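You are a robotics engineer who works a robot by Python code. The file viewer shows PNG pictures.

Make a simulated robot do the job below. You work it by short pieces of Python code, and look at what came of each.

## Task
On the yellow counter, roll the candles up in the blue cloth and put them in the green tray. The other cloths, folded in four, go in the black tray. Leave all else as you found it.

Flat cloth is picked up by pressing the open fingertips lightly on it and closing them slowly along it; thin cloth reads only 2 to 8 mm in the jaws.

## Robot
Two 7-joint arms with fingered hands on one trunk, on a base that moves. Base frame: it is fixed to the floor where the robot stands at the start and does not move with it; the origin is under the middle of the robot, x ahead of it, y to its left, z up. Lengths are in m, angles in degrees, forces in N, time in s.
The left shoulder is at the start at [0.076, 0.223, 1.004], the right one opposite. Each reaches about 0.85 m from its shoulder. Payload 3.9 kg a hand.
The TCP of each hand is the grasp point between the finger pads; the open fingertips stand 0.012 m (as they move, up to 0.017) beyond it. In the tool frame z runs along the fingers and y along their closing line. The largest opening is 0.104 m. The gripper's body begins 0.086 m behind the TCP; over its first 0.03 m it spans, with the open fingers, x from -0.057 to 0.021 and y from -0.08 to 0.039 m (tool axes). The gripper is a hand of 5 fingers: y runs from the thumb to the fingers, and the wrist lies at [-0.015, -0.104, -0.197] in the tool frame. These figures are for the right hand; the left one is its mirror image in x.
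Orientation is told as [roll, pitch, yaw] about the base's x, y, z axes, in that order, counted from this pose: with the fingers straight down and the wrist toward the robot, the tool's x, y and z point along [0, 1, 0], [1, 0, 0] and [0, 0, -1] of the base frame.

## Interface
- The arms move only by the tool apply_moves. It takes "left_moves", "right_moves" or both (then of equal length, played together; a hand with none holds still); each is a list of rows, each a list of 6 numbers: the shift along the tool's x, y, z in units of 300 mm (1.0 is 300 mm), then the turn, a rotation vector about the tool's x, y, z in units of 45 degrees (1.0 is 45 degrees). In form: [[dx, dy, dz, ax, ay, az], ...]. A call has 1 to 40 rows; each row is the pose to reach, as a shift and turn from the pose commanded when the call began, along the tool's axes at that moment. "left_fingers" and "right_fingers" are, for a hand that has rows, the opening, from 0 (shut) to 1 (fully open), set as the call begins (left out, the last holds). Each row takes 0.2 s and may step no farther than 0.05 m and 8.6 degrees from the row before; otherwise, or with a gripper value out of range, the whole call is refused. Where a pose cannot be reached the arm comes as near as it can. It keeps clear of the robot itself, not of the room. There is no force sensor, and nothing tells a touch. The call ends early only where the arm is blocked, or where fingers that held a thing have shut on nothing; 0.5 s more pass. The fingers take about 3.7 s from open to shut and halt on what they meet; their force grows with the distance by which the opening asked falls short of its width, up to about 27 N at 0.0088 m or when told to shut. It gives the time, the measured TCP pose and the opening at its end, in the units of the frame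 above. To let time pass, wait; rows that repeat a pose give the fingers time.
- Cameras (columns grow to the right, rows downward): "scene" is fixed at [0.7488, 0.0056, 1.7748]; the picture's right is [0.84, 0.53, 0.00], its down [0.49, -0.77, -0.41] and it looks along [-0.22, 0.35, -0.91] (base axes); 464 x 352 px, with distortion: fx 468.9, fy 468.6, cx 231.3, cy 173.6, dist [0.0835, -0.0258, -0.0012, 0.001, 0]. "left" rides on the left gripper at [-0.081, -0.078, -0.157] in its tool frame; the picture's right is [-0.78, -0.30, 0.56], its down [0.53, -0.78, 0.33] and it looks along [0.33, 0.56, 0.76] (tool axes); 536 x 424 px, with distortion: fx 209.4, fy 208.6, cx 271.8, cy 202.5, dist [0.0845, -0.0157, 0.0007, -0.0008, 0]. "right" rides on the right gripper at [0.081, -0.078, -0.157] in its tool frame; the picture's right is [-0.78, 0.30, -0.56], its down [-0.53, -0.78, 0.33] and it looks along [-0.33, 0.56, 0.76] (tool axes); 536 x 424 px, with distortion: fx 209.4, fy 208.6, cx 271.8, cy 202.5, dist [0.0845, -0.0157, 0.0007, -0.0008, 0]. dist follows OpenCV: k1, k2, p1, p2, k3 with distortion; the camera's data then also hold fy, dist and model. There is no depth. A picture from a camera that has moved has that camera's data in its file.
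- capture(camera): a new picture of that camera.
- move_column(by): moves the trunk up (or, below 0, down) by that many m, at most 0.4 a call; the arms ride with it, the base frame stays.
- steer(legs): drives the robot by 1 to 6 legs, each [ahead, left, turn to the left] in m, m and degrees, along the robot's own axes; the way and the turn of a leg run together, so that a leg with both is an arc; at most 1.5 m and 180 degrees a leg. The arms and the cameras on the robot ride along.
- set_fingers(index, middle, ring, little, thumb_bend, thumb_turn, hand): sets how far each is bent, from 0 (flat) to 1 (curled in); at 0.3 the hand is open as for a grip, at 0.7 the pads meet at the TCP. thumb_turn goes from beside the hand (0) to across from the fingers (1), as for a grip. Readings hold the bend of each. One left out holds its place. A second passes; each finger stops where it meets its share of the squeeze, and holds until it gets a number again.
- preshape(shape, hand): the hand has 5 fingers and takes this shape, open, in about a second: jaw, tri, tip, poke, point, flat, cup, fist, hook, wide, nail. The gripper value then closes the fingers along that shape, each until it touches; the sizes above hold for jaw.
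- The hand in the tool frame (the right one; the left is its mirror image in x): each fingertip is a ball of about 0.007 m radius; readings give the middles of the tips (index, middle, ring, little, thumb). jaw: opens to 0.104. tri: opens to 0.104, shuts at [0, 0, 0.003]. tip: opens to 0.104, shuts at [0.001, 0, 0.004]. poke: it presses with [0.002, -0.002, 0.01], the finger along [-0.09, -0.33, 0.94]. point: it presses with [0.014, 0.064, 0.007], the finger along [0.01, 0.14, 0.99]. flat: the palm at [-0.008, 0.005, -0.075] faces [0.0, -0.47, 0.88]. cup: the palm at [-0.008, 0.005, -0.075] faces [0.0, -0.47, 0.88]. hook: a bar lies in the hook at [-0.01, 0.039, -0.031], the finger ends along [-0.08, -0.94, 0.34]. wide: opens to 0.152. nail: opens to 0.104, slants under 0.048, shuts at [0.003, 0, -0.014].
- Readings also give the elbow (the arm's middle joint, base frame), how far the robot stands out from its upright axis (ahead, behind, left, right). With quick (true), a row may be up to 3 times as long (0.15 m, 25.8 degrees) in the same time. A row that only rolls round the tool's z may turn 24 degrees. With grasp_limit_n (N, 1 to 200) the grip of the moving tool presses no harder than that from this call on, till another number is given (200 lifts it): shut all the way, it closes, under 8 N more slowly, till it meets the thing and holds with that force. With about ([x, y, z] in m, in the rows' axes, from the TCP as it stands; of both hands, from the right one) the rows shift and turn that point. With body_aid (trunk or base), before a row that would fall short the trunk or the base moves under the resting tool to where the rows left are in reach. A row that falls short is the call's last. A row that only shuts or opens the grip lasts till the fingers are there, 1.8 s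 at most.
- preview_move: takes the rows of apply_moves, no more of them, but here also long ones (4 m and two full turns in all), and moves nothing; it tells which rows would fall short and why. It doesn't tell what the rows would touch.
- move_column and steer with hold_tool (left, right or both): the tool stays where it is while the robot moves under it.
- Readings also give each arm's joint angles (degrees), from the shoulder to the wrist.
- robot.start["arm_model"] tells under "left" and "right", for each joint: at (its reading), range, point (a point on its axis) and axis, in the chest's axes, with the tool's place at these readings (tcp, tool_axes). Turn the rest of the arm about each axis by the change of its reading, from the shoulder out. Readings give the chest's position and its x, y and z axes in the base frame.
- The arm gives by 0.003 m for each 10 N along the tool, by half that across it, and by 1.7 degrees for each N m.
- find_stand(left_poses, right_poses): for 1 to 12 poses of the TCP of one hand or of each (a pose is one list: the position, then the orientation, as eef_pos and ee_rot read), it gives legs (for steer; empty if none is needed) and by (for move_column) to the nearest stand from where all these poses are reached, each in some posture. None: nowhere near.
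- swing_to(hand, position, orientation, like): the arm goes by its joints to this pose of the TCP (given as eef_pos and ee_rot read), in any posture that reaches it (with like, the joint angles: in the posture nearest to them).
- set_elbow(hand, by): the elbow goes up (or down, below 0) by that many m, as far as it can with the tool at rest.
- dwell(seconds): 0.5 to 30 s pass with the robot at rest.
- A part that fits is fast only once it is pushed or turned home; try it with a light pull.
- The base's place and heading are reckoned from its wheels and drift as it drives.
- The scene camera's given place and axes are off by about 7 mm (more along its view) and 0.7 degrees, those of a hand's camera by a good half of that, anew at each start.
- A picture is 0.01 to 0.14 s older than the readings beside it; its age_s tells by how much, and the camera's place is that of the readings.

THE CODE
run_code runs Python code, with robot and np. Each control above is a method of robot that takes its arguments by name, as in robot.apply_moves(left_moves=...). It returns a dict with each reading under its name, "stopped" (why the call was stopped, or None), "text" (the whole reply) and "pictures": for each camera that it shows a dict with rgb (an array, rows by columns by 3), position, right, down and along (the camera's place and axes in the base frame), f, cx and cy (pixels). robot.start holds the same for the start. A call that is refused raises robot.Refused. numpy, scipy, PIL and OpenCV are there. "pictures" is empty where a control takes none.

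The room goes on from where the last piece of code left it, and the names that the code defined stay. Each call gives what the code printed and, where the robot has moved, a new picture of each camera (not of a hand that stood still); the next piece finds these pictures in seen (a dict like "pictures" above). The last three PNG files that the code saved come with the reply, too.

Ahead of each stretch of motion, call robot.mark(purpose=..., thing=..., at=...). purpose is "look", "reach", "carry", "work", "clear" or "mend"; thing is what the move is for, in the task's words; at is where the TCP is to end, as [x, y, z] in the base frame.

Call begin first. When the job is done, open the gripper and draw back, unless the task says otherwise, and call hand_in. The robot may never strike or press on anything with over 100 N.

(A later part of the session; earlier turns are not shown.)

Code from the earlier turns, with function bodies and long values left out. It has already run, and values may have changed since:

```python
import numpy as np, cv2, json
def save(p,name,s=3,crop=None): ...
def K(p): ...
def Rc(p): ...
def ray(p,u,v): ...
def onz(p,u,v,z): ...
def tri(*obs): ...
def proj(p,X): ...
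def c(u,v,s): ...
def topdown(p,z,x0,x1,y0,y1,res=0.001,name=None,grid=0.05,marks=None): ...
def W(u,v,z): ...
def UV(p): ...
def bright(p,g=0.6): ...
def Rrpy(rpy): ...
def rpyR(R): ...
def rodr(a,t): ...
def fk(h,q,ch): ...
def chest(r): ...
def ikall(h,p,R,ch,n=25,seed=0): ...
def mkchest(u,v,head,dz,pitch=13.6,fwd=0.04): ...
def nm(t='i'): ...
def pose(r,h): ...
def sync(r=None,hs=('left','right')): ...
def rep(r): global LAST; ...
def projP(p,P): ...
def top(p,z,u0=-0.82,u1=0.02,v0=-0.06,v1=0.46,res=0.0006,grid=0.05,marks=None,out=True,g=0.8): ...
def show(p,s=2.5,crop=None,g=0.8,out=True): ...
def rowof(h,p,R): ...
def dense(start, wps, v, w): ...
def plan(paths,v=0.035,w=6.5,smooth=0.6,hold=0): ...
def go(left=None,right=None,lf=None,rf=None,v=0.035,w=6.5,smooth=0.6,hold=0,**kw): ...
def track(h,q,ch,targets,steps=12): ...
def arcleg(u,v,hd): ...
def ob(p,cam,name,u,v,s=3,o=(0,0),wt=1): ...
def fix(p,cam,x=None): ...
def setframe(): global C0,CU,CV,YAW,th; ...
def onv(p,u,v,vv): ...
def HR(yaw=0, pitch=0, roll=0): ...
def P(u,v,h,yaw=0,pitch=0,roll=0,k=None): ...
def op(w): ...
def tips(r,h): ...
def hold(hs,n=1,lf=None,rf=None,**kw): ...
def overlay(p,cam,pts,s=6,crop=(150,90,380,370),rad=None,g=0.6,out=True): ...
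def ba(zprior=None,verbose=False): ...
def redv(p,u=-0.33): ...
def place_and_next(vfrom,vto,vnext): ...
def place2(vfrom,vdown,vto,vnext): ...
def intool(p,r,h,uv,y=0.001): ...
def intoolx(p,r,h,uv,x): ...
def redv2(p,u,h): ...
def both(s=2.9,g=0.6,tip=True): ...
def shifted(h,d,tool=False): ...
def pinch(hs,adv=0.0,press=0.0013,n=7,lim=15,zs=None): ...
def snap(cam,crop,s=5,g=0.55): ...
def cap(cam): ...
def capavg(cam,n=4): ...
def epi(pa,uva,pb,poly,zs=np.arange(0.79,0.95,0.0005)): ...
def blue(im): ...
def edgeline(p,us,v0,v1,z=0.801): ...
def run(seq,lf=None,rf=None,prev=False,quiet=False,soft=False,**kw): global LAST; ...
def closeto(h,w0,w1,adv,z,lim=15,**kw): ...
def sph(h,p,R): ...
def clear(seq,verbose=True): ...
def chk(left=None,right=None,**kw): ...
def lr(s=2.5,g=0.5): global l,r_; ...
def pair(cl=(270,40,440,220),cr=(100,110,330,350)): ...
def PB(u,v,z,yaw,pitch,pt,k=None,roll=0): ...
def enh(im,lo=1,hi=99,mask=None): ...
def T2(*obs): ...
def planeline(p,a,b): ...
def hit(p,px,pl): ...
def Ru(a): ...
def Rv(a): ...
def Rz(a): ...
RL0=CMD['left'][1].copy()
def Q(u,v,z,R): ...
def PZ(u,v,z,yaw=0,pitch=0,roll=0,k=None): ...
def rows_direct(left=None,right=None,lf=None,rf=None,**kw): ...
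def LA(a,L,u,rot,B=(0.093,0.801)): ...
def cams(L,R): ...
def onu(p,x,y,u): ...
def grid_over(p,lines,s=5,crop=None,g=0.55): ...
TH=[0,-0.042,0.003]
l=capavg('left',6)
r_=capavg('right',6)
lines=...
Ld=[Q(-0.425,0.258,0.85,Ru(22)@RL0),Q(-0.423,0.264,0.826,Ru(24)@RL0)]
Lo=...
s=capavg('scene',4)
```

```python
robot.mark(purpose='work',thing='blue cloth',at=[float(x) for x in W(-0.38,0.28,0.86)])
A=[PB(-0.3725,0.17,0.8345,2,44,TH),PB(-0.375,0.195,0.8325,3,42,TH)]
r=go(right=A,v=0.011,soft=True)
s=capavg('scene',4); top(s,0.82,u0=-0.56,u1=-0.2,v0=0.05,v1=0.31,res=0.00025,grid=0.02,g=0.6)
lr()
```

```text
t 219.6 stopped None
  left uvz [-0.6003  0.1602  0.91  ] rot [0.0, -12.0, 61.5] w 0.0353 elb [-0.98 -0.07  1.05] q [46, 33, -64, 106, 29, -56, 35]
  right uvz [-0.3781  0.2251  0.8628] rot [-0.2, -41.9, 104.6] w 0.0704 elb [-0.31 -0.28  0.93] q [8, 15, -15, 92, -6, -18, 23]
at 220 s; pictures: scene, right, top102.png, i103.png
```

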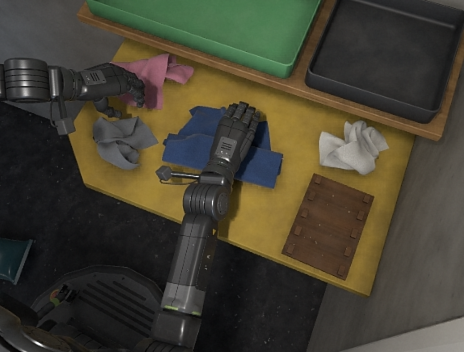

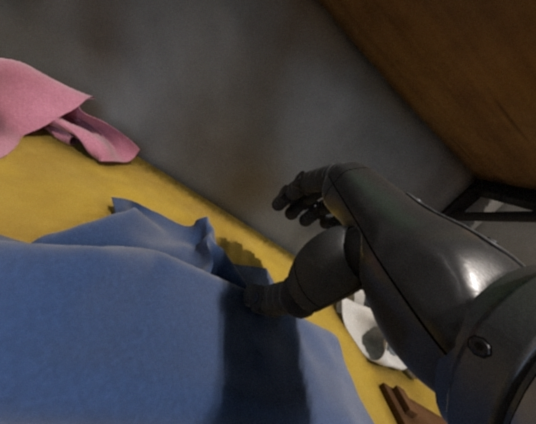

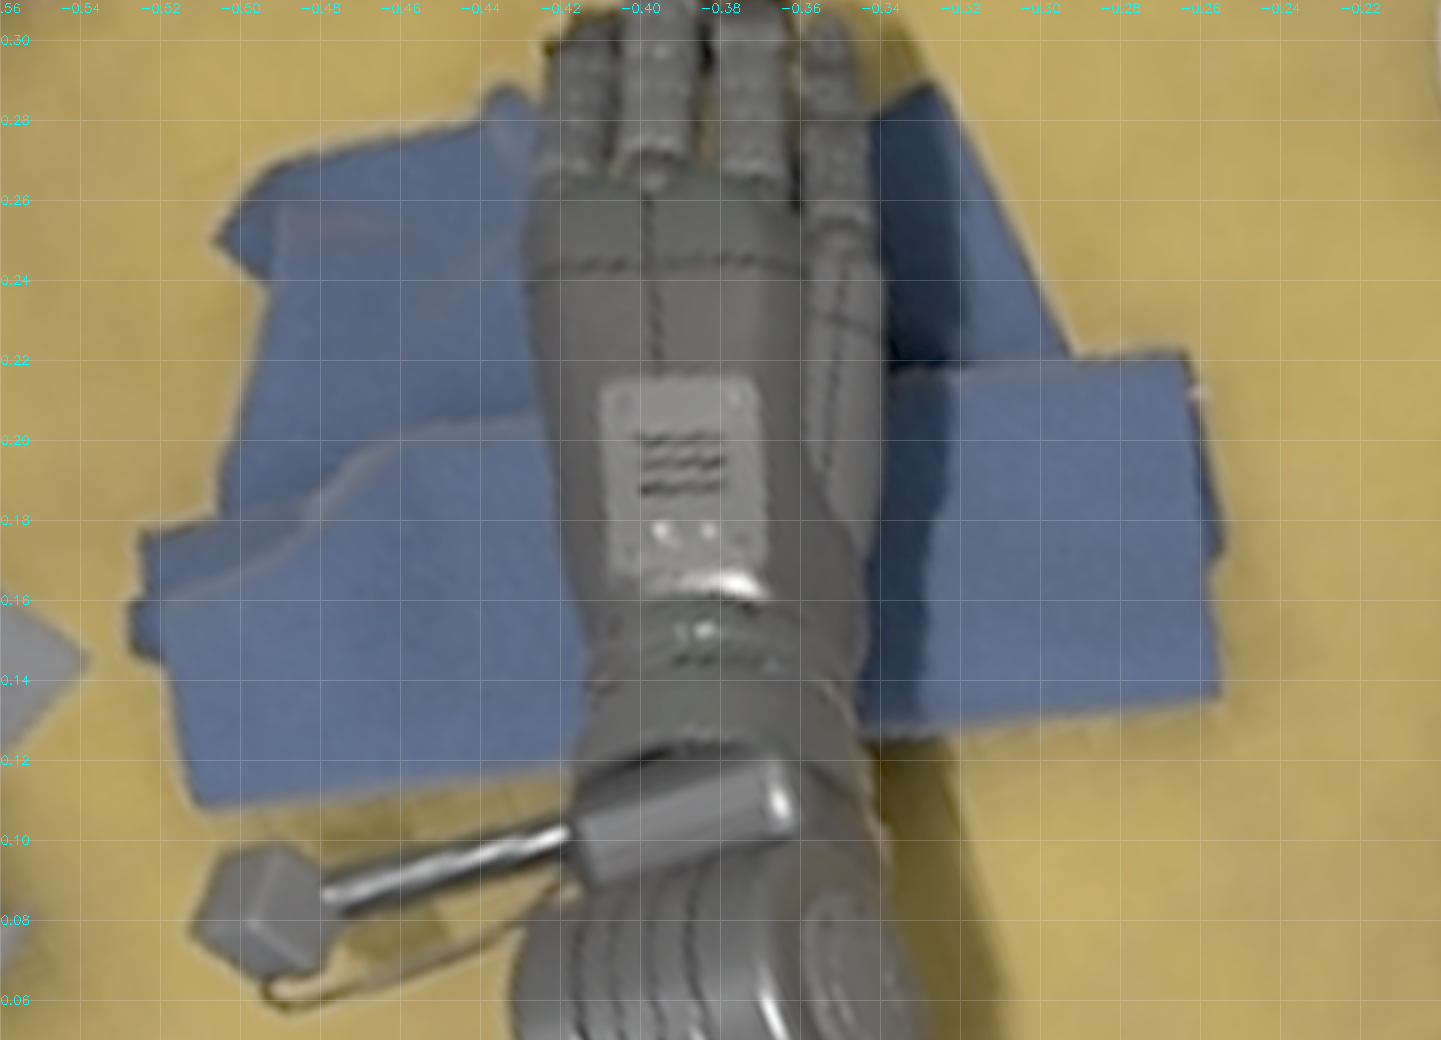

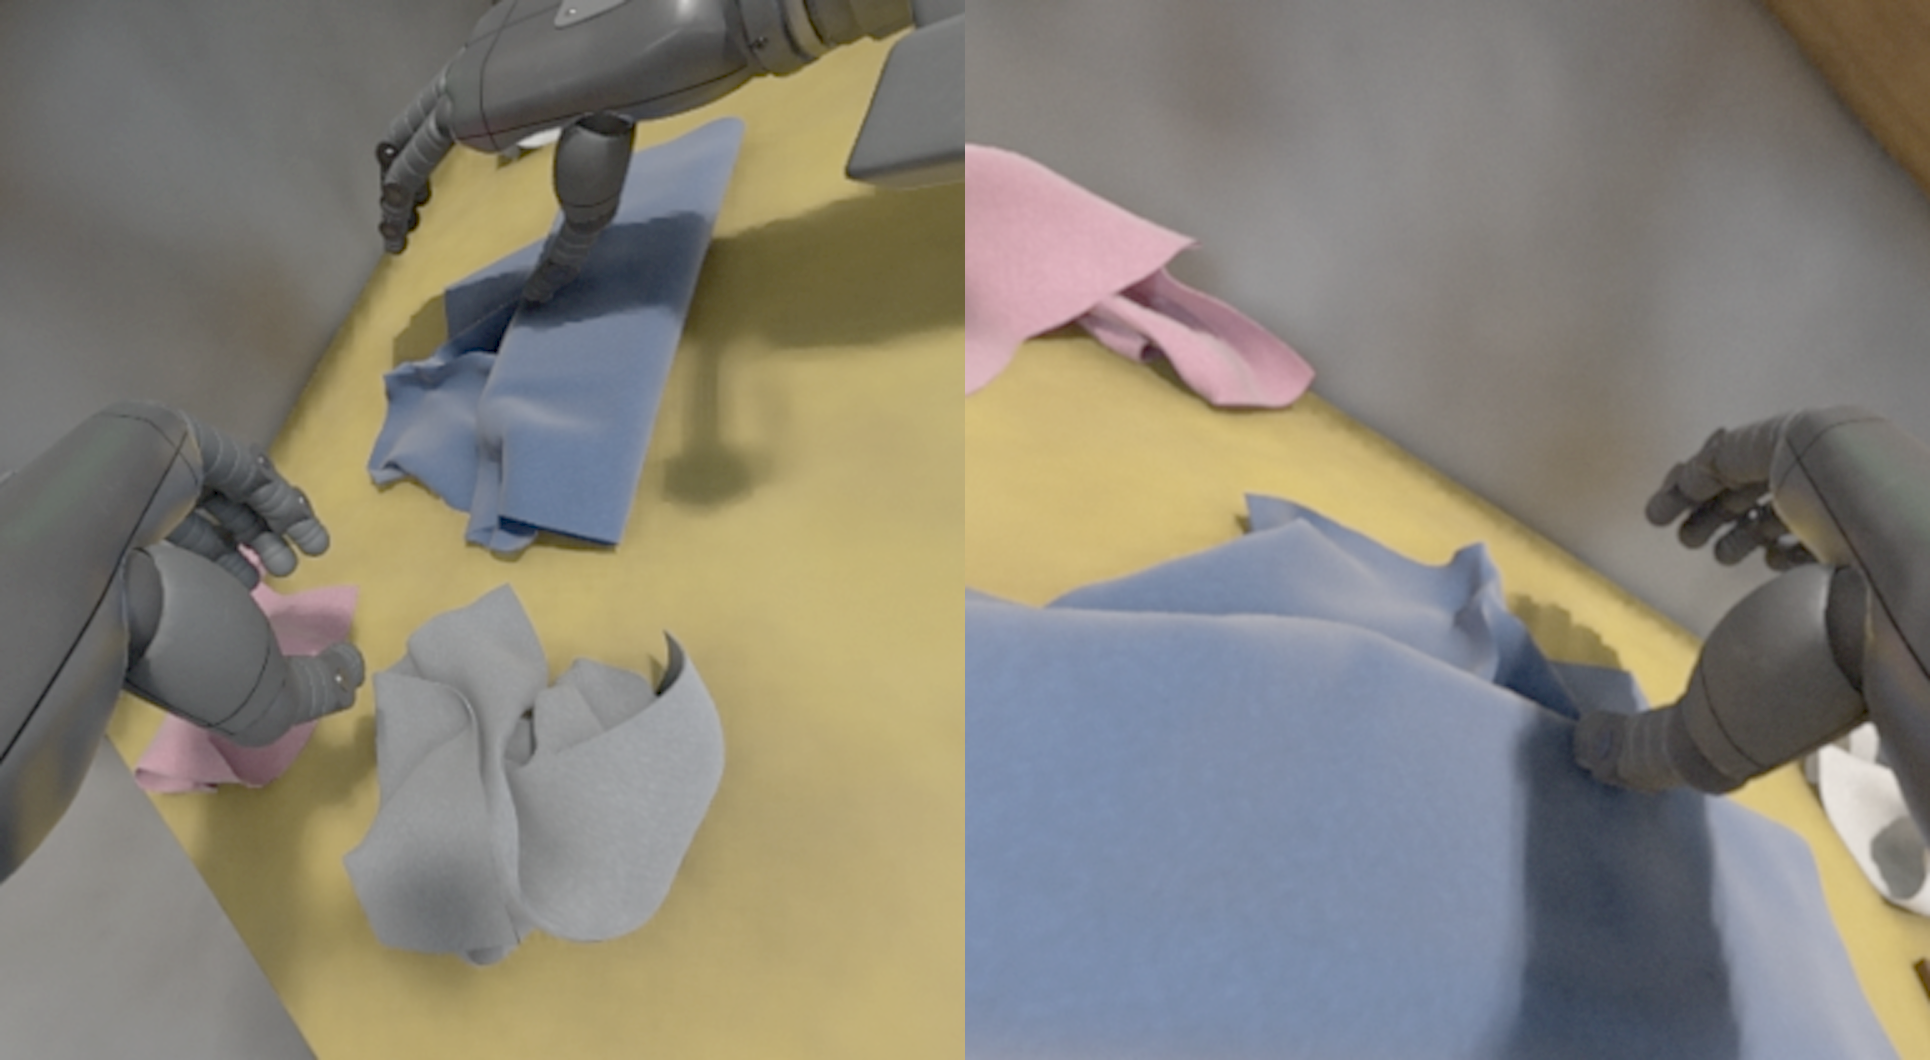

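```python
A=[PB(-0.375,0.188,0.843,3,41,TH),PB(-0.372,0.14,0.842,4,39,TH),PB(-0.371,0.118,0.832,4,38,TH),PB(-0.371,0.116,0.817,4,38,TH)]
B=[PB(-0.372,0.124,0.815,4,38,TH),PB(-0.373,0.135,0.820,4,38,TH),PB(-0.3745,0.15,0.826,4,38,TH),PB(-0.377,0.175,0.8285,4,38,TH),PB(-0.381,0.215,0.829,4,38,TH),PB(-0.3855,0.262,0.829,4,38,TH)]
chk(right=A+B)
r=go(right=A,v=0.025,soft=True,quiet=True)
r=go(right=B,v=0.011,soft=True)
print([np.round(UV(t),4) for t in tips(r,'right')])
s=capavg('scene',4); top(s,0.82,u0=-0.56,u1=-0.2,v0=0.1,v1=0.36,res=0.00025,grid=0.02,g=0.6)
lr()
```

```text
clear {}
10 rows every row is in reach
right 
t 225.3 stopped None
  left uvz [-0.6006  0.1606  0.9096] rot [0.0, -12.0, 61.5] w 0.0353 elb [-0.98 -0.07  1.05] q [46, 33, -64, 106, 29, -56, 35]
  right uvz [-0.3894  0.2943  0.8566] rot [0.0, -38.1, 105.5] w 0.071 elb [-0.31 -0.21  0.95] q [22, 14, -21, 77, -1, -19, 21]
[array([-0.3978,  0.3295,  0.8794]), array([-0.3815,  0.3303,  0.8794]), array([-0.3648,  0.3304,  0.8836]), array([-0.3488,  0.3233,  0.894 ]), array([-0.387 ,  0.2616,  0.828 ])]
at 225 s; pictures: scene, right, top104.png, i105.png
```

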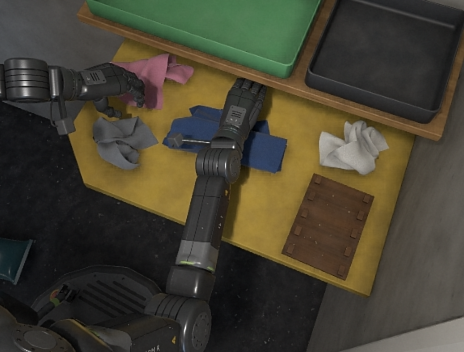

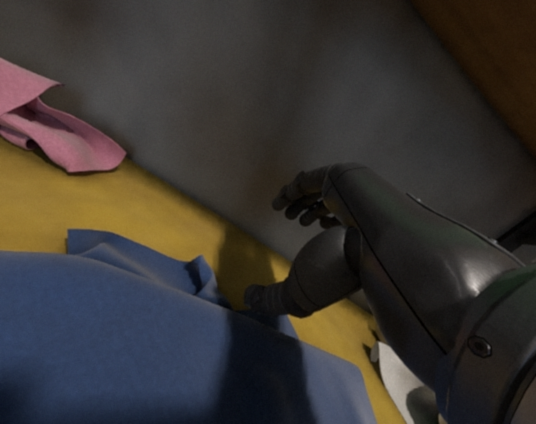

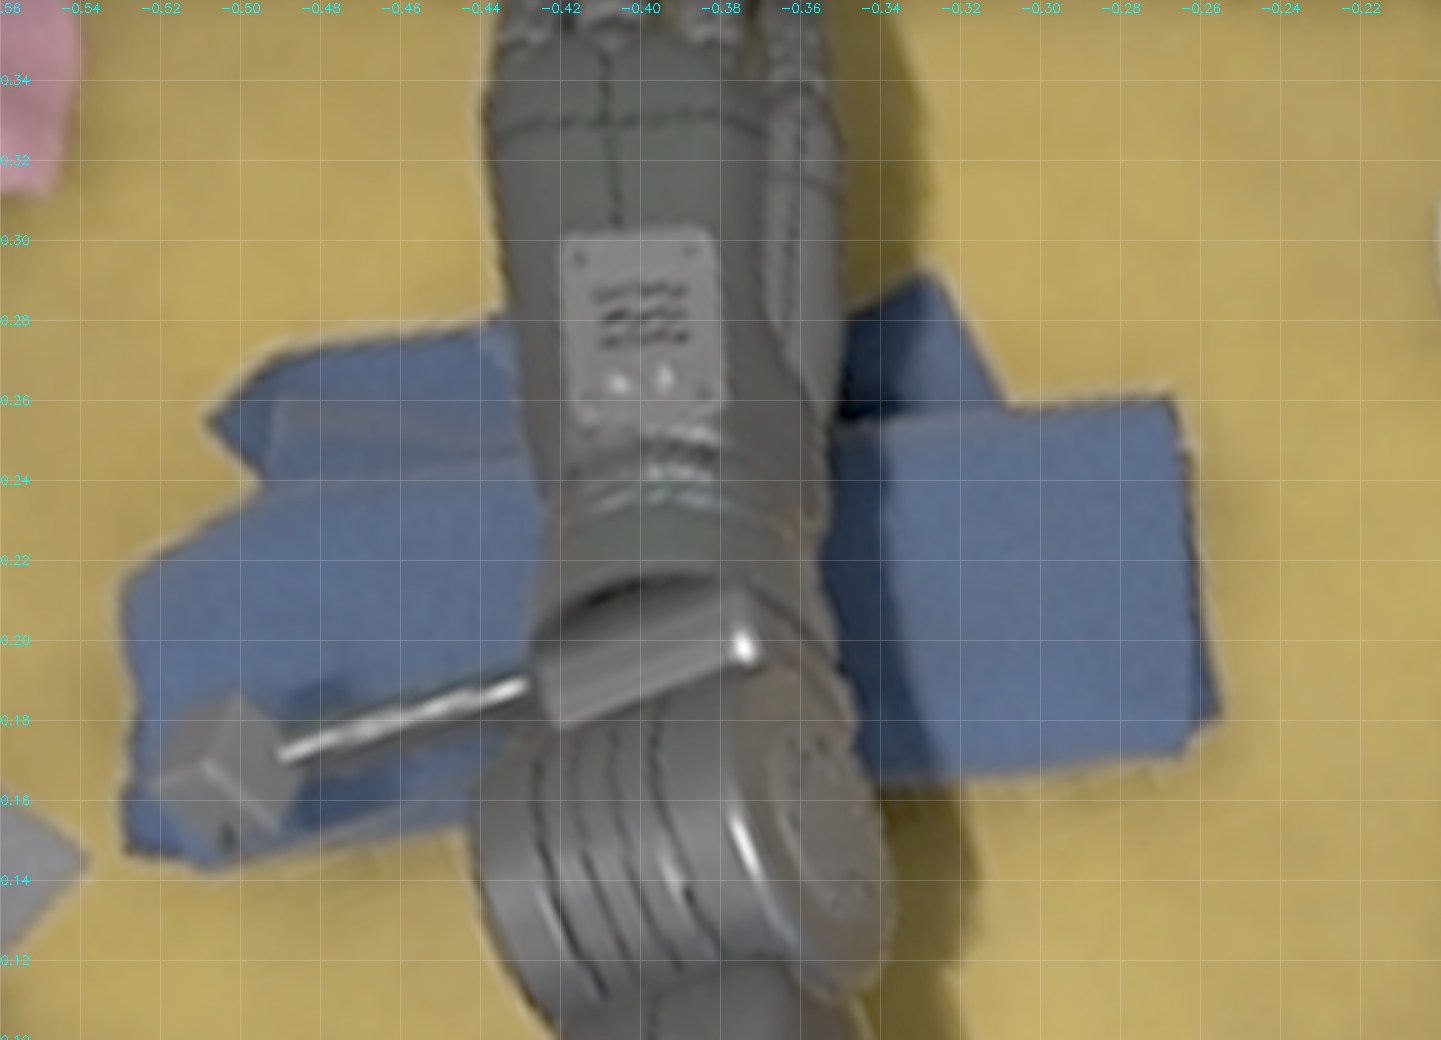

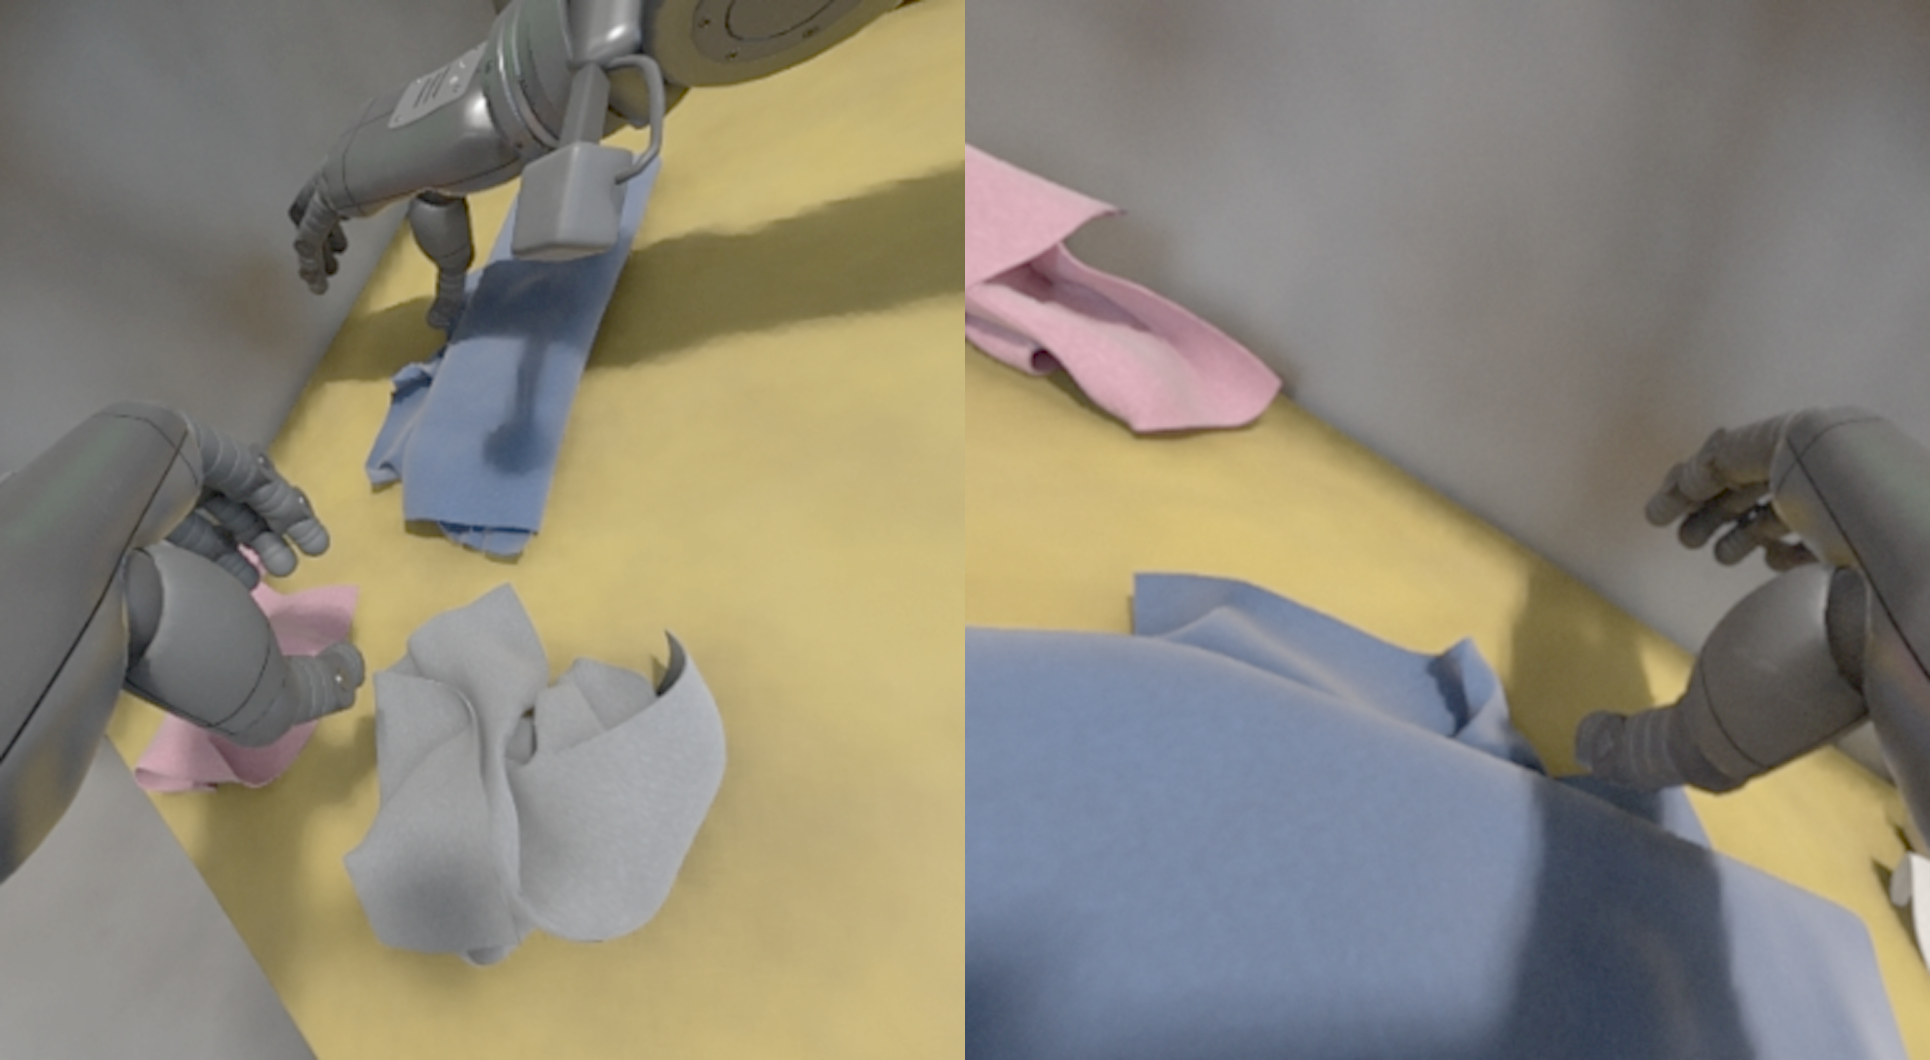

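```python
A=[PB(-0.385,0.255,0.841,4,38,TH),PB(-0.381,0.19,0.841,4,38,TH),PB(-0.379,0.160,0.834,4,38,TH),PB(-0.379,0.158,0.821,4,38,TH)]
B=[PB(-0.380,0.166,0.8205,4,38,TH),PB(-0.3815,0.18,0.824,4,38,TH),PB(-0.384,0.205,0.8262,4,38,TH),PB(-0.388,0.245,0.8265,4,39,TH),PB(-0.392,0.285,0.8265,4,42,TH)]
chk(right=A+B)
r=go(right=A,v=0.028,soft=True,quiet=True)
r=go(right=B,v=0.011,soft=True)
print([np.round(UV(t),4) for t in tips(r,'right')])
s=capavg('scene',4); top(s,0.82,u0=-0.56,u1=-0.2,v0=0.12,v1=0.38,res=0.00025,grid=0.02,g=0.6)
lr()
```

```text
clear {}
10 rows every row is in reach
right 
t 230.7 stopped None
  left uvz [-0.6006  0.1605  0.9098] rot [0.0, -12.0, 61.5] w 0.0353 elb [-0.98 -0.07  1.05] q [46, 33, -64, 106, 29, -56, 35]
  right uvz [-0.3959  0.3155  0.8576] rot [-0.3, -41.7, 105.8] w 0.0679 elb [-0.33 -0.19  0.96] q [24, 10, -20, 70, -5, -12, 22]
[array([-0.4043,  0.3492,  0.8826]), array([-0.3881,  0.35  ,  0.8826]), array([-0.3713,  0.3499,  0.8868]), array([-0.3554,  0.3422,  0.8967]), array([-0.3936,  0.2878,  0.8276])]
at 231 s; pictures: scene, right, top106.png, i107.png
```

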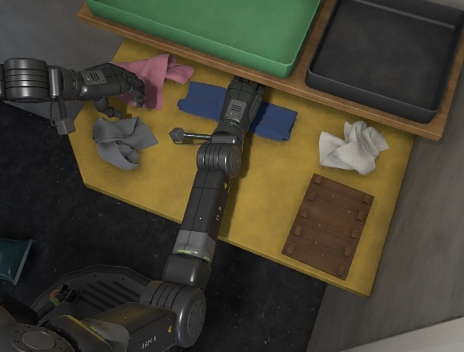

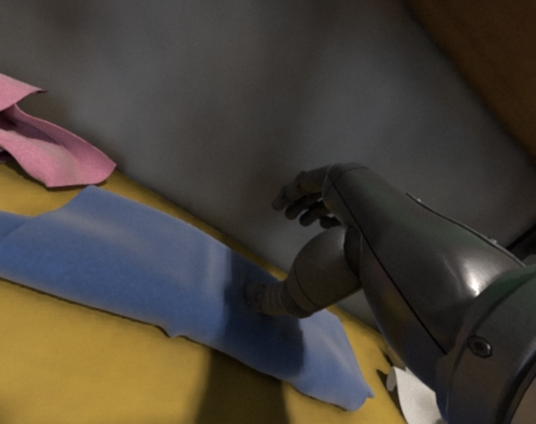

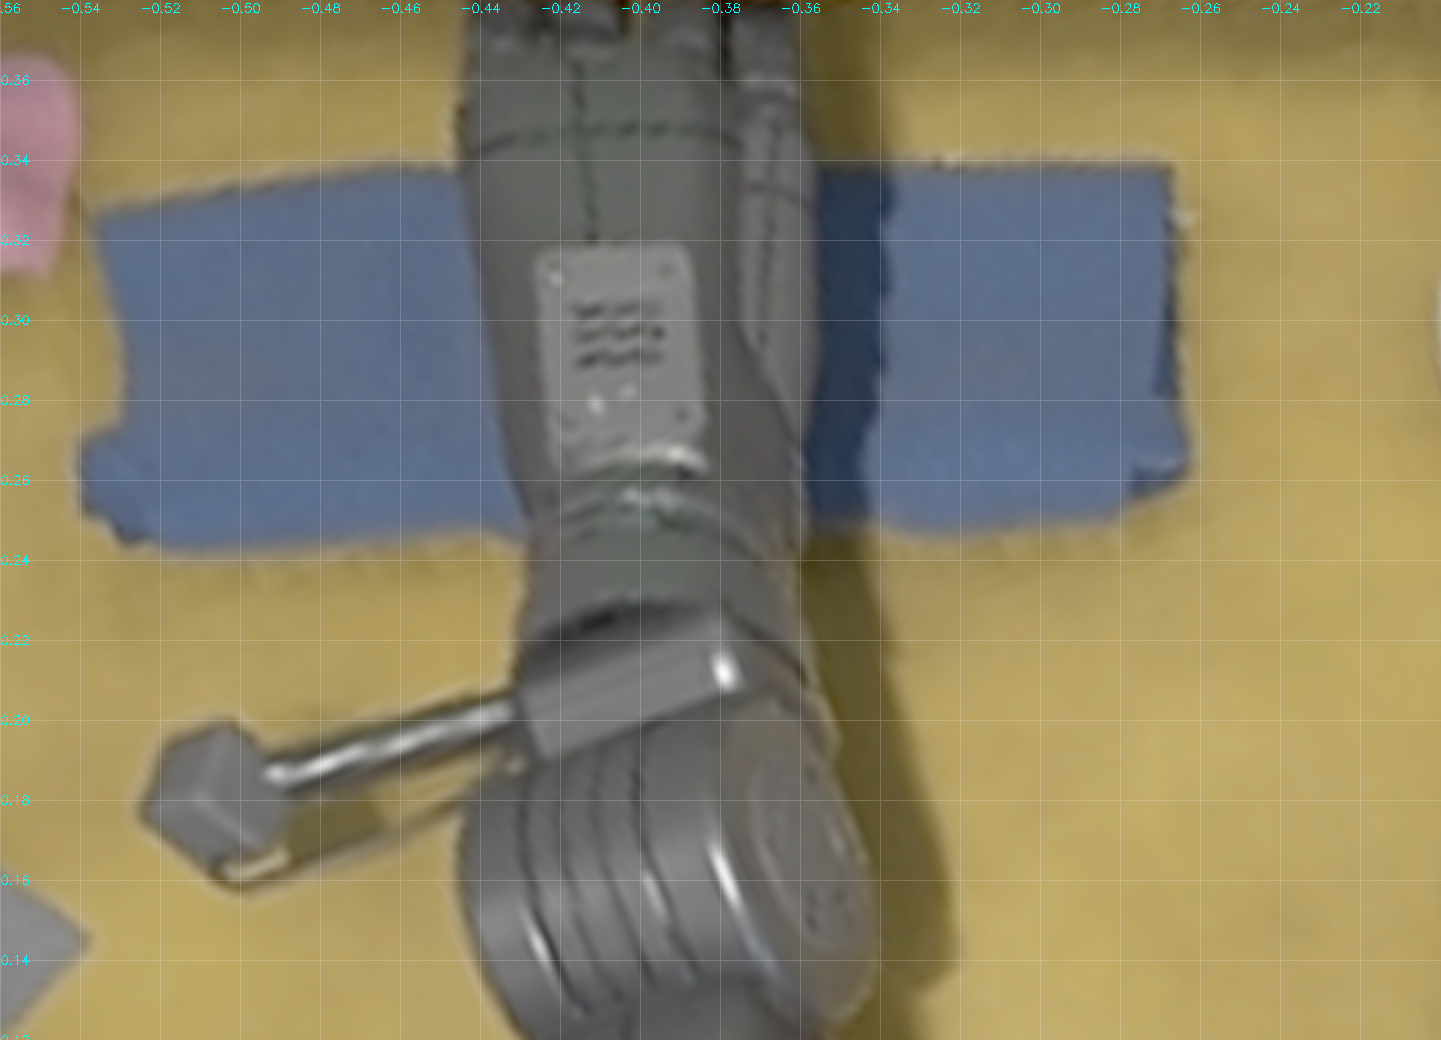

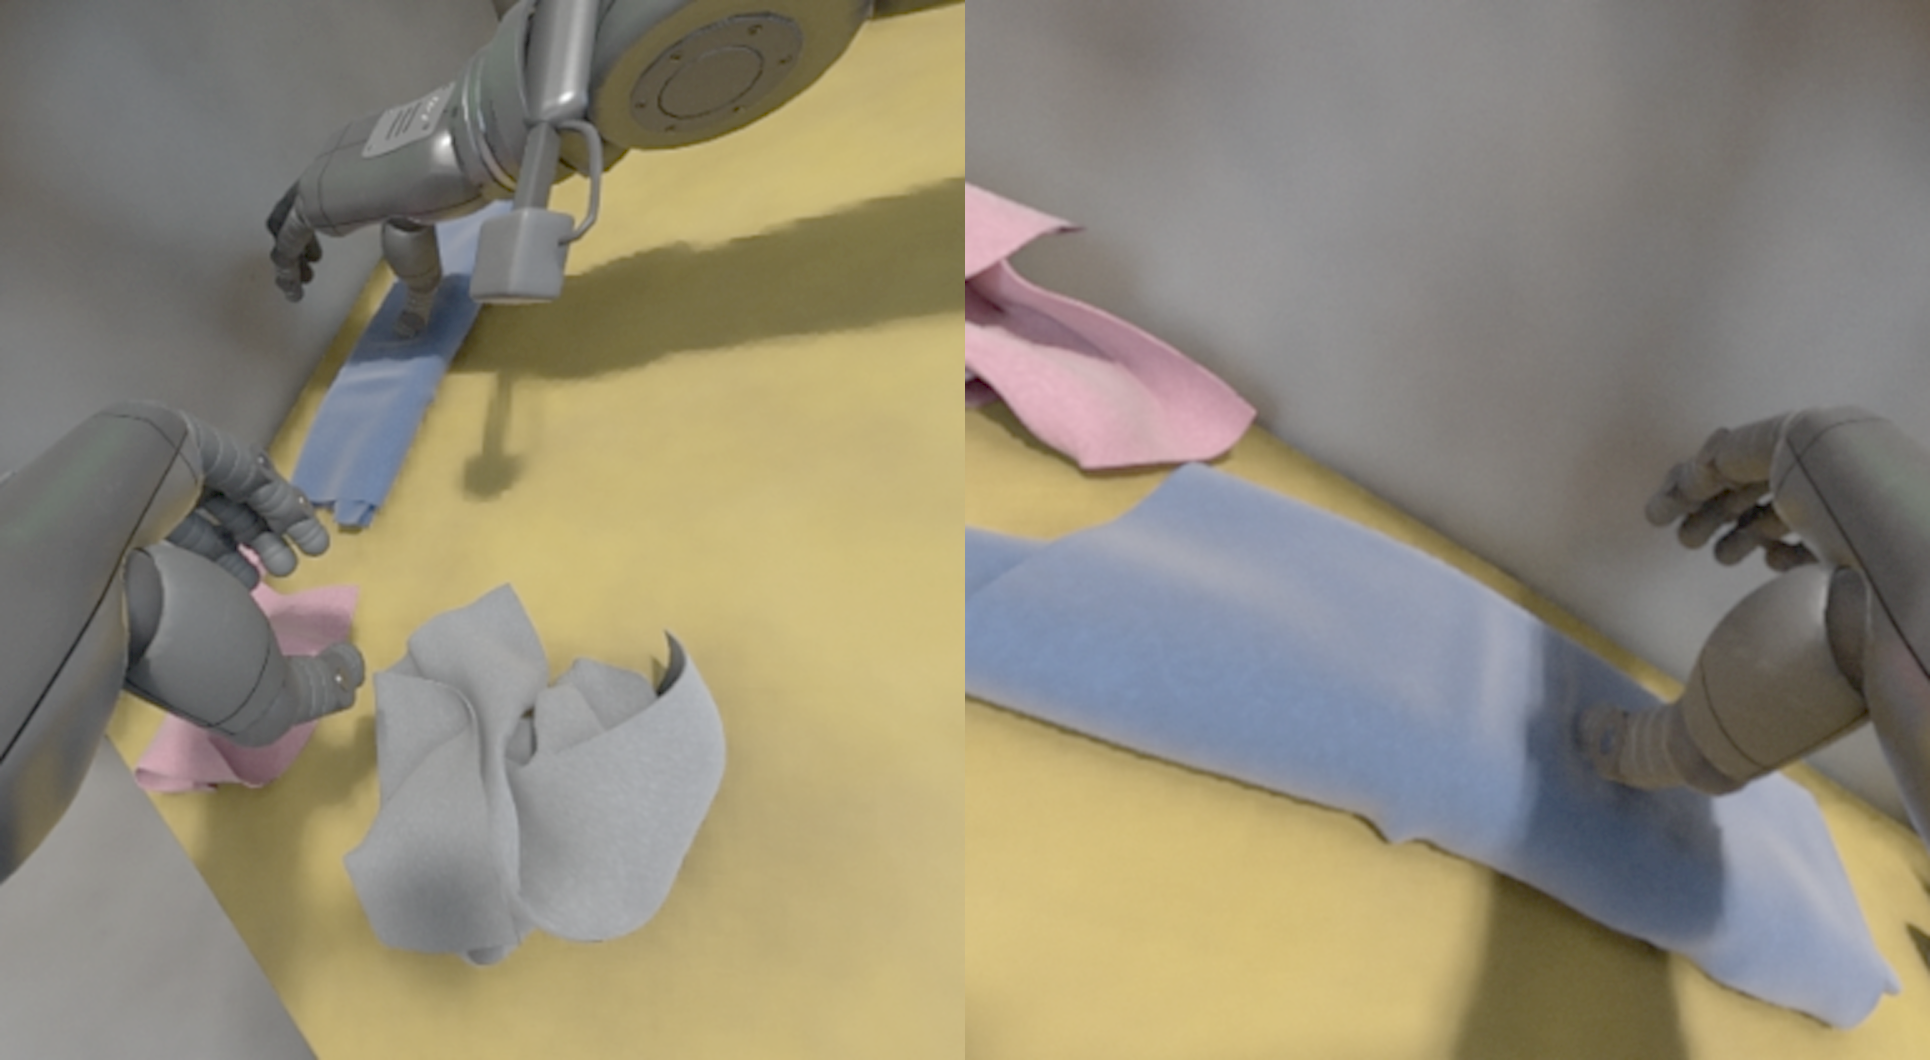

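```python
s=capavg('scene',8)
show(s,7,crop=(70,0,330,90),g=0.7)
show(s,9,crop=(290,0,464,140),g=0.5)
top(s,1.131,u0=-0.7,u1=0.02,v0=0.16,v1=0.46,res=0.0004,grid=0.02,g=0.6)
```

```text
at 231 s; pictures: im108.png, im109.png, top110.png
```

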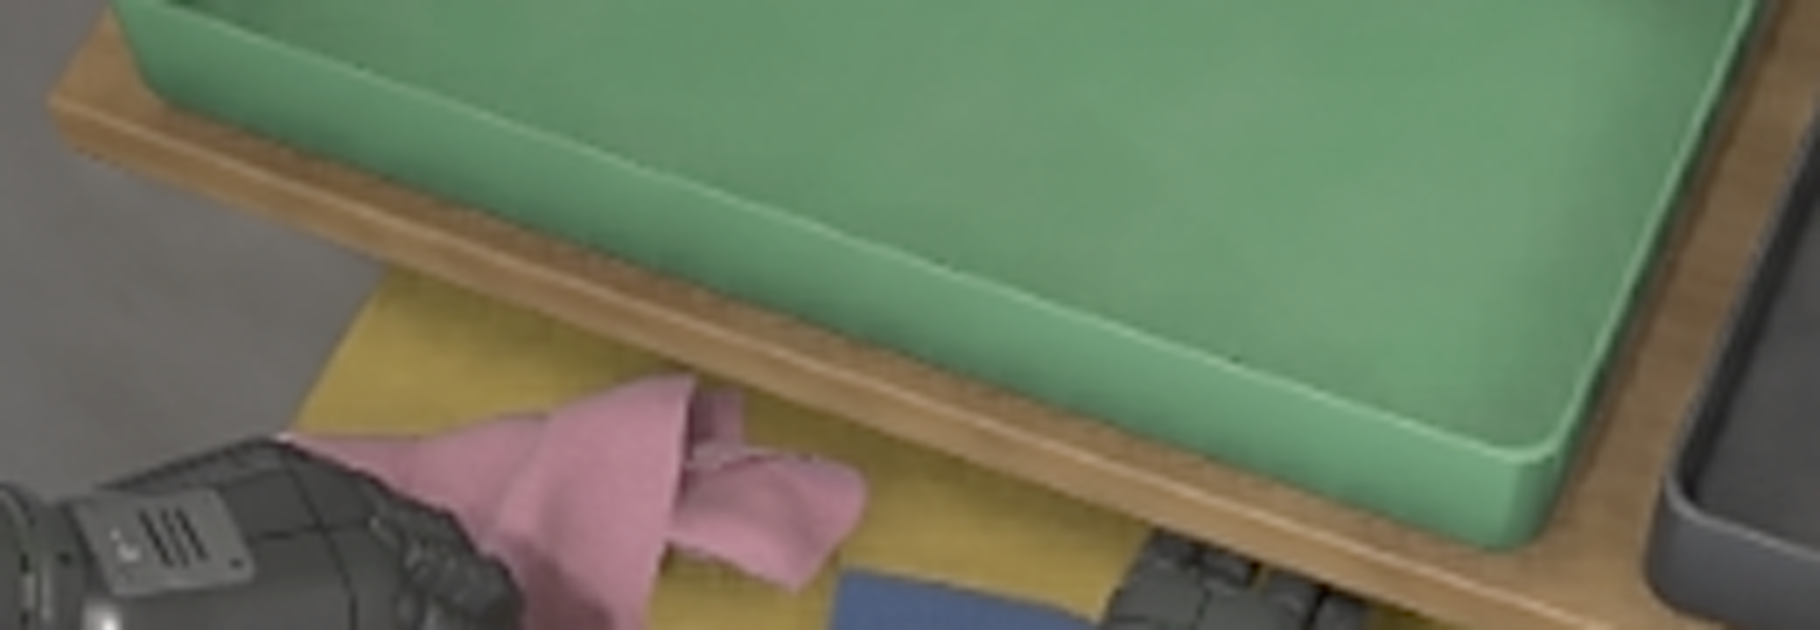

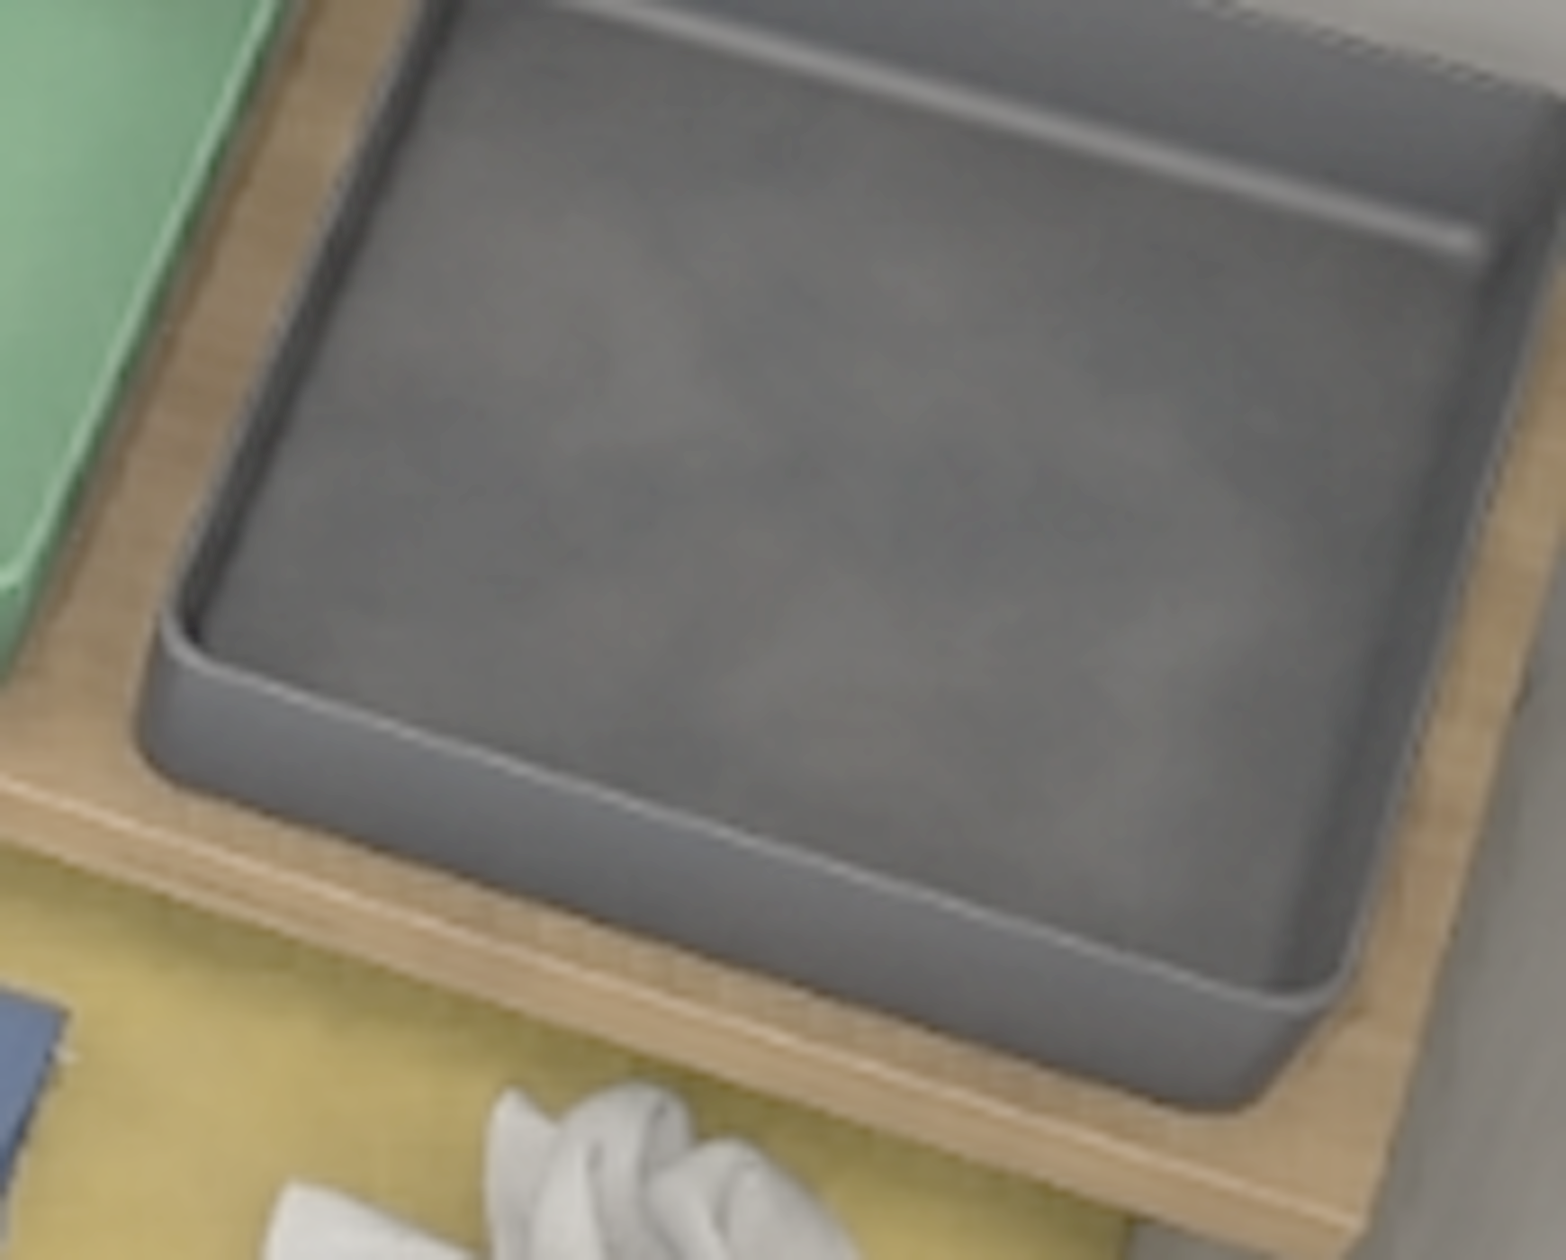

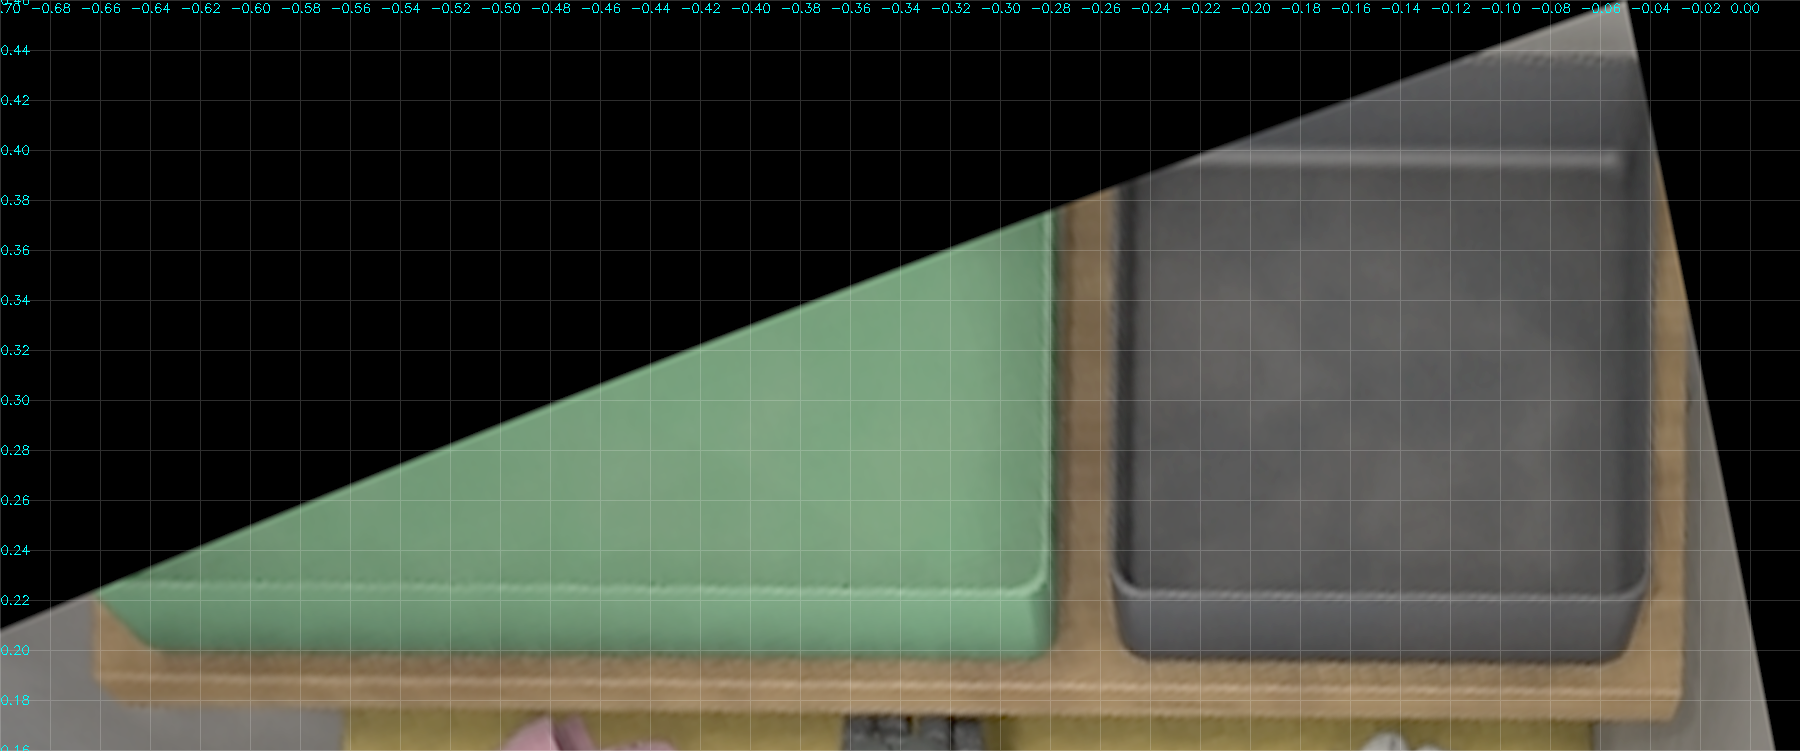

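```python
A=[PB(-0.393,0.28,0.838,4,38,TH),PZ(-0.393,0.298,0.853,3,20),PZ(-0.392,0.293,0.836,2,3),PZ(-0.392,0.2925,0.825,2,0.5),PZ(-0.392,0.2925,0.8128,2,0.5)]
chk(right=A)
robot.mark(purpose='reach',thing='candles rolled in the blue cloth',at=[float(x) for x in A[-1][0]])
r=go(right=A[:4],rf=1.0,v=0.02,soft=True)
print([np.round(UV(t),4) for t in tips(r,'right')])
lr()
top(r_,0.815,u0=-0.56,u1=-0.2,v0=0.14,v1=0.40,res=0.00025,grid=0.02,g=0.6)
```

```text
clear {('right', 'shelf'): (0.026, 5, 0), ('right', 'counter'): (0.029, 7, 7)}
9 rows every row is in reach
right 
t 232.9 stopped None
  left uvz [-0.6007  0.1601  0.9099] rot [0.0, -12.0, 61.5] w 0.0353 elb [-0.98 -0.07  1.05] q [46, 33, -64, 107, 29, -56, 35]
  right uvz [-0.3932  0.2934  0.8255] rot [0.0, -0.3, 103.3] w 0.1017 elb [-0.31 -0.11  1.02] q [43, 12, -31, 59, 20, -58, 14]
[array([-0.4015,  0.3509,  0.8226]), array([-0.3843,  0.3527,  0.8218]), array([-0.3676,  0.3538,  0.8258]), array([-0.3528,  0.3491,  0.8427]), array([-0.3918,  0.2312,  0.8246])]
at 233 s; pictures: scene, right, i111.png, top112.png
```

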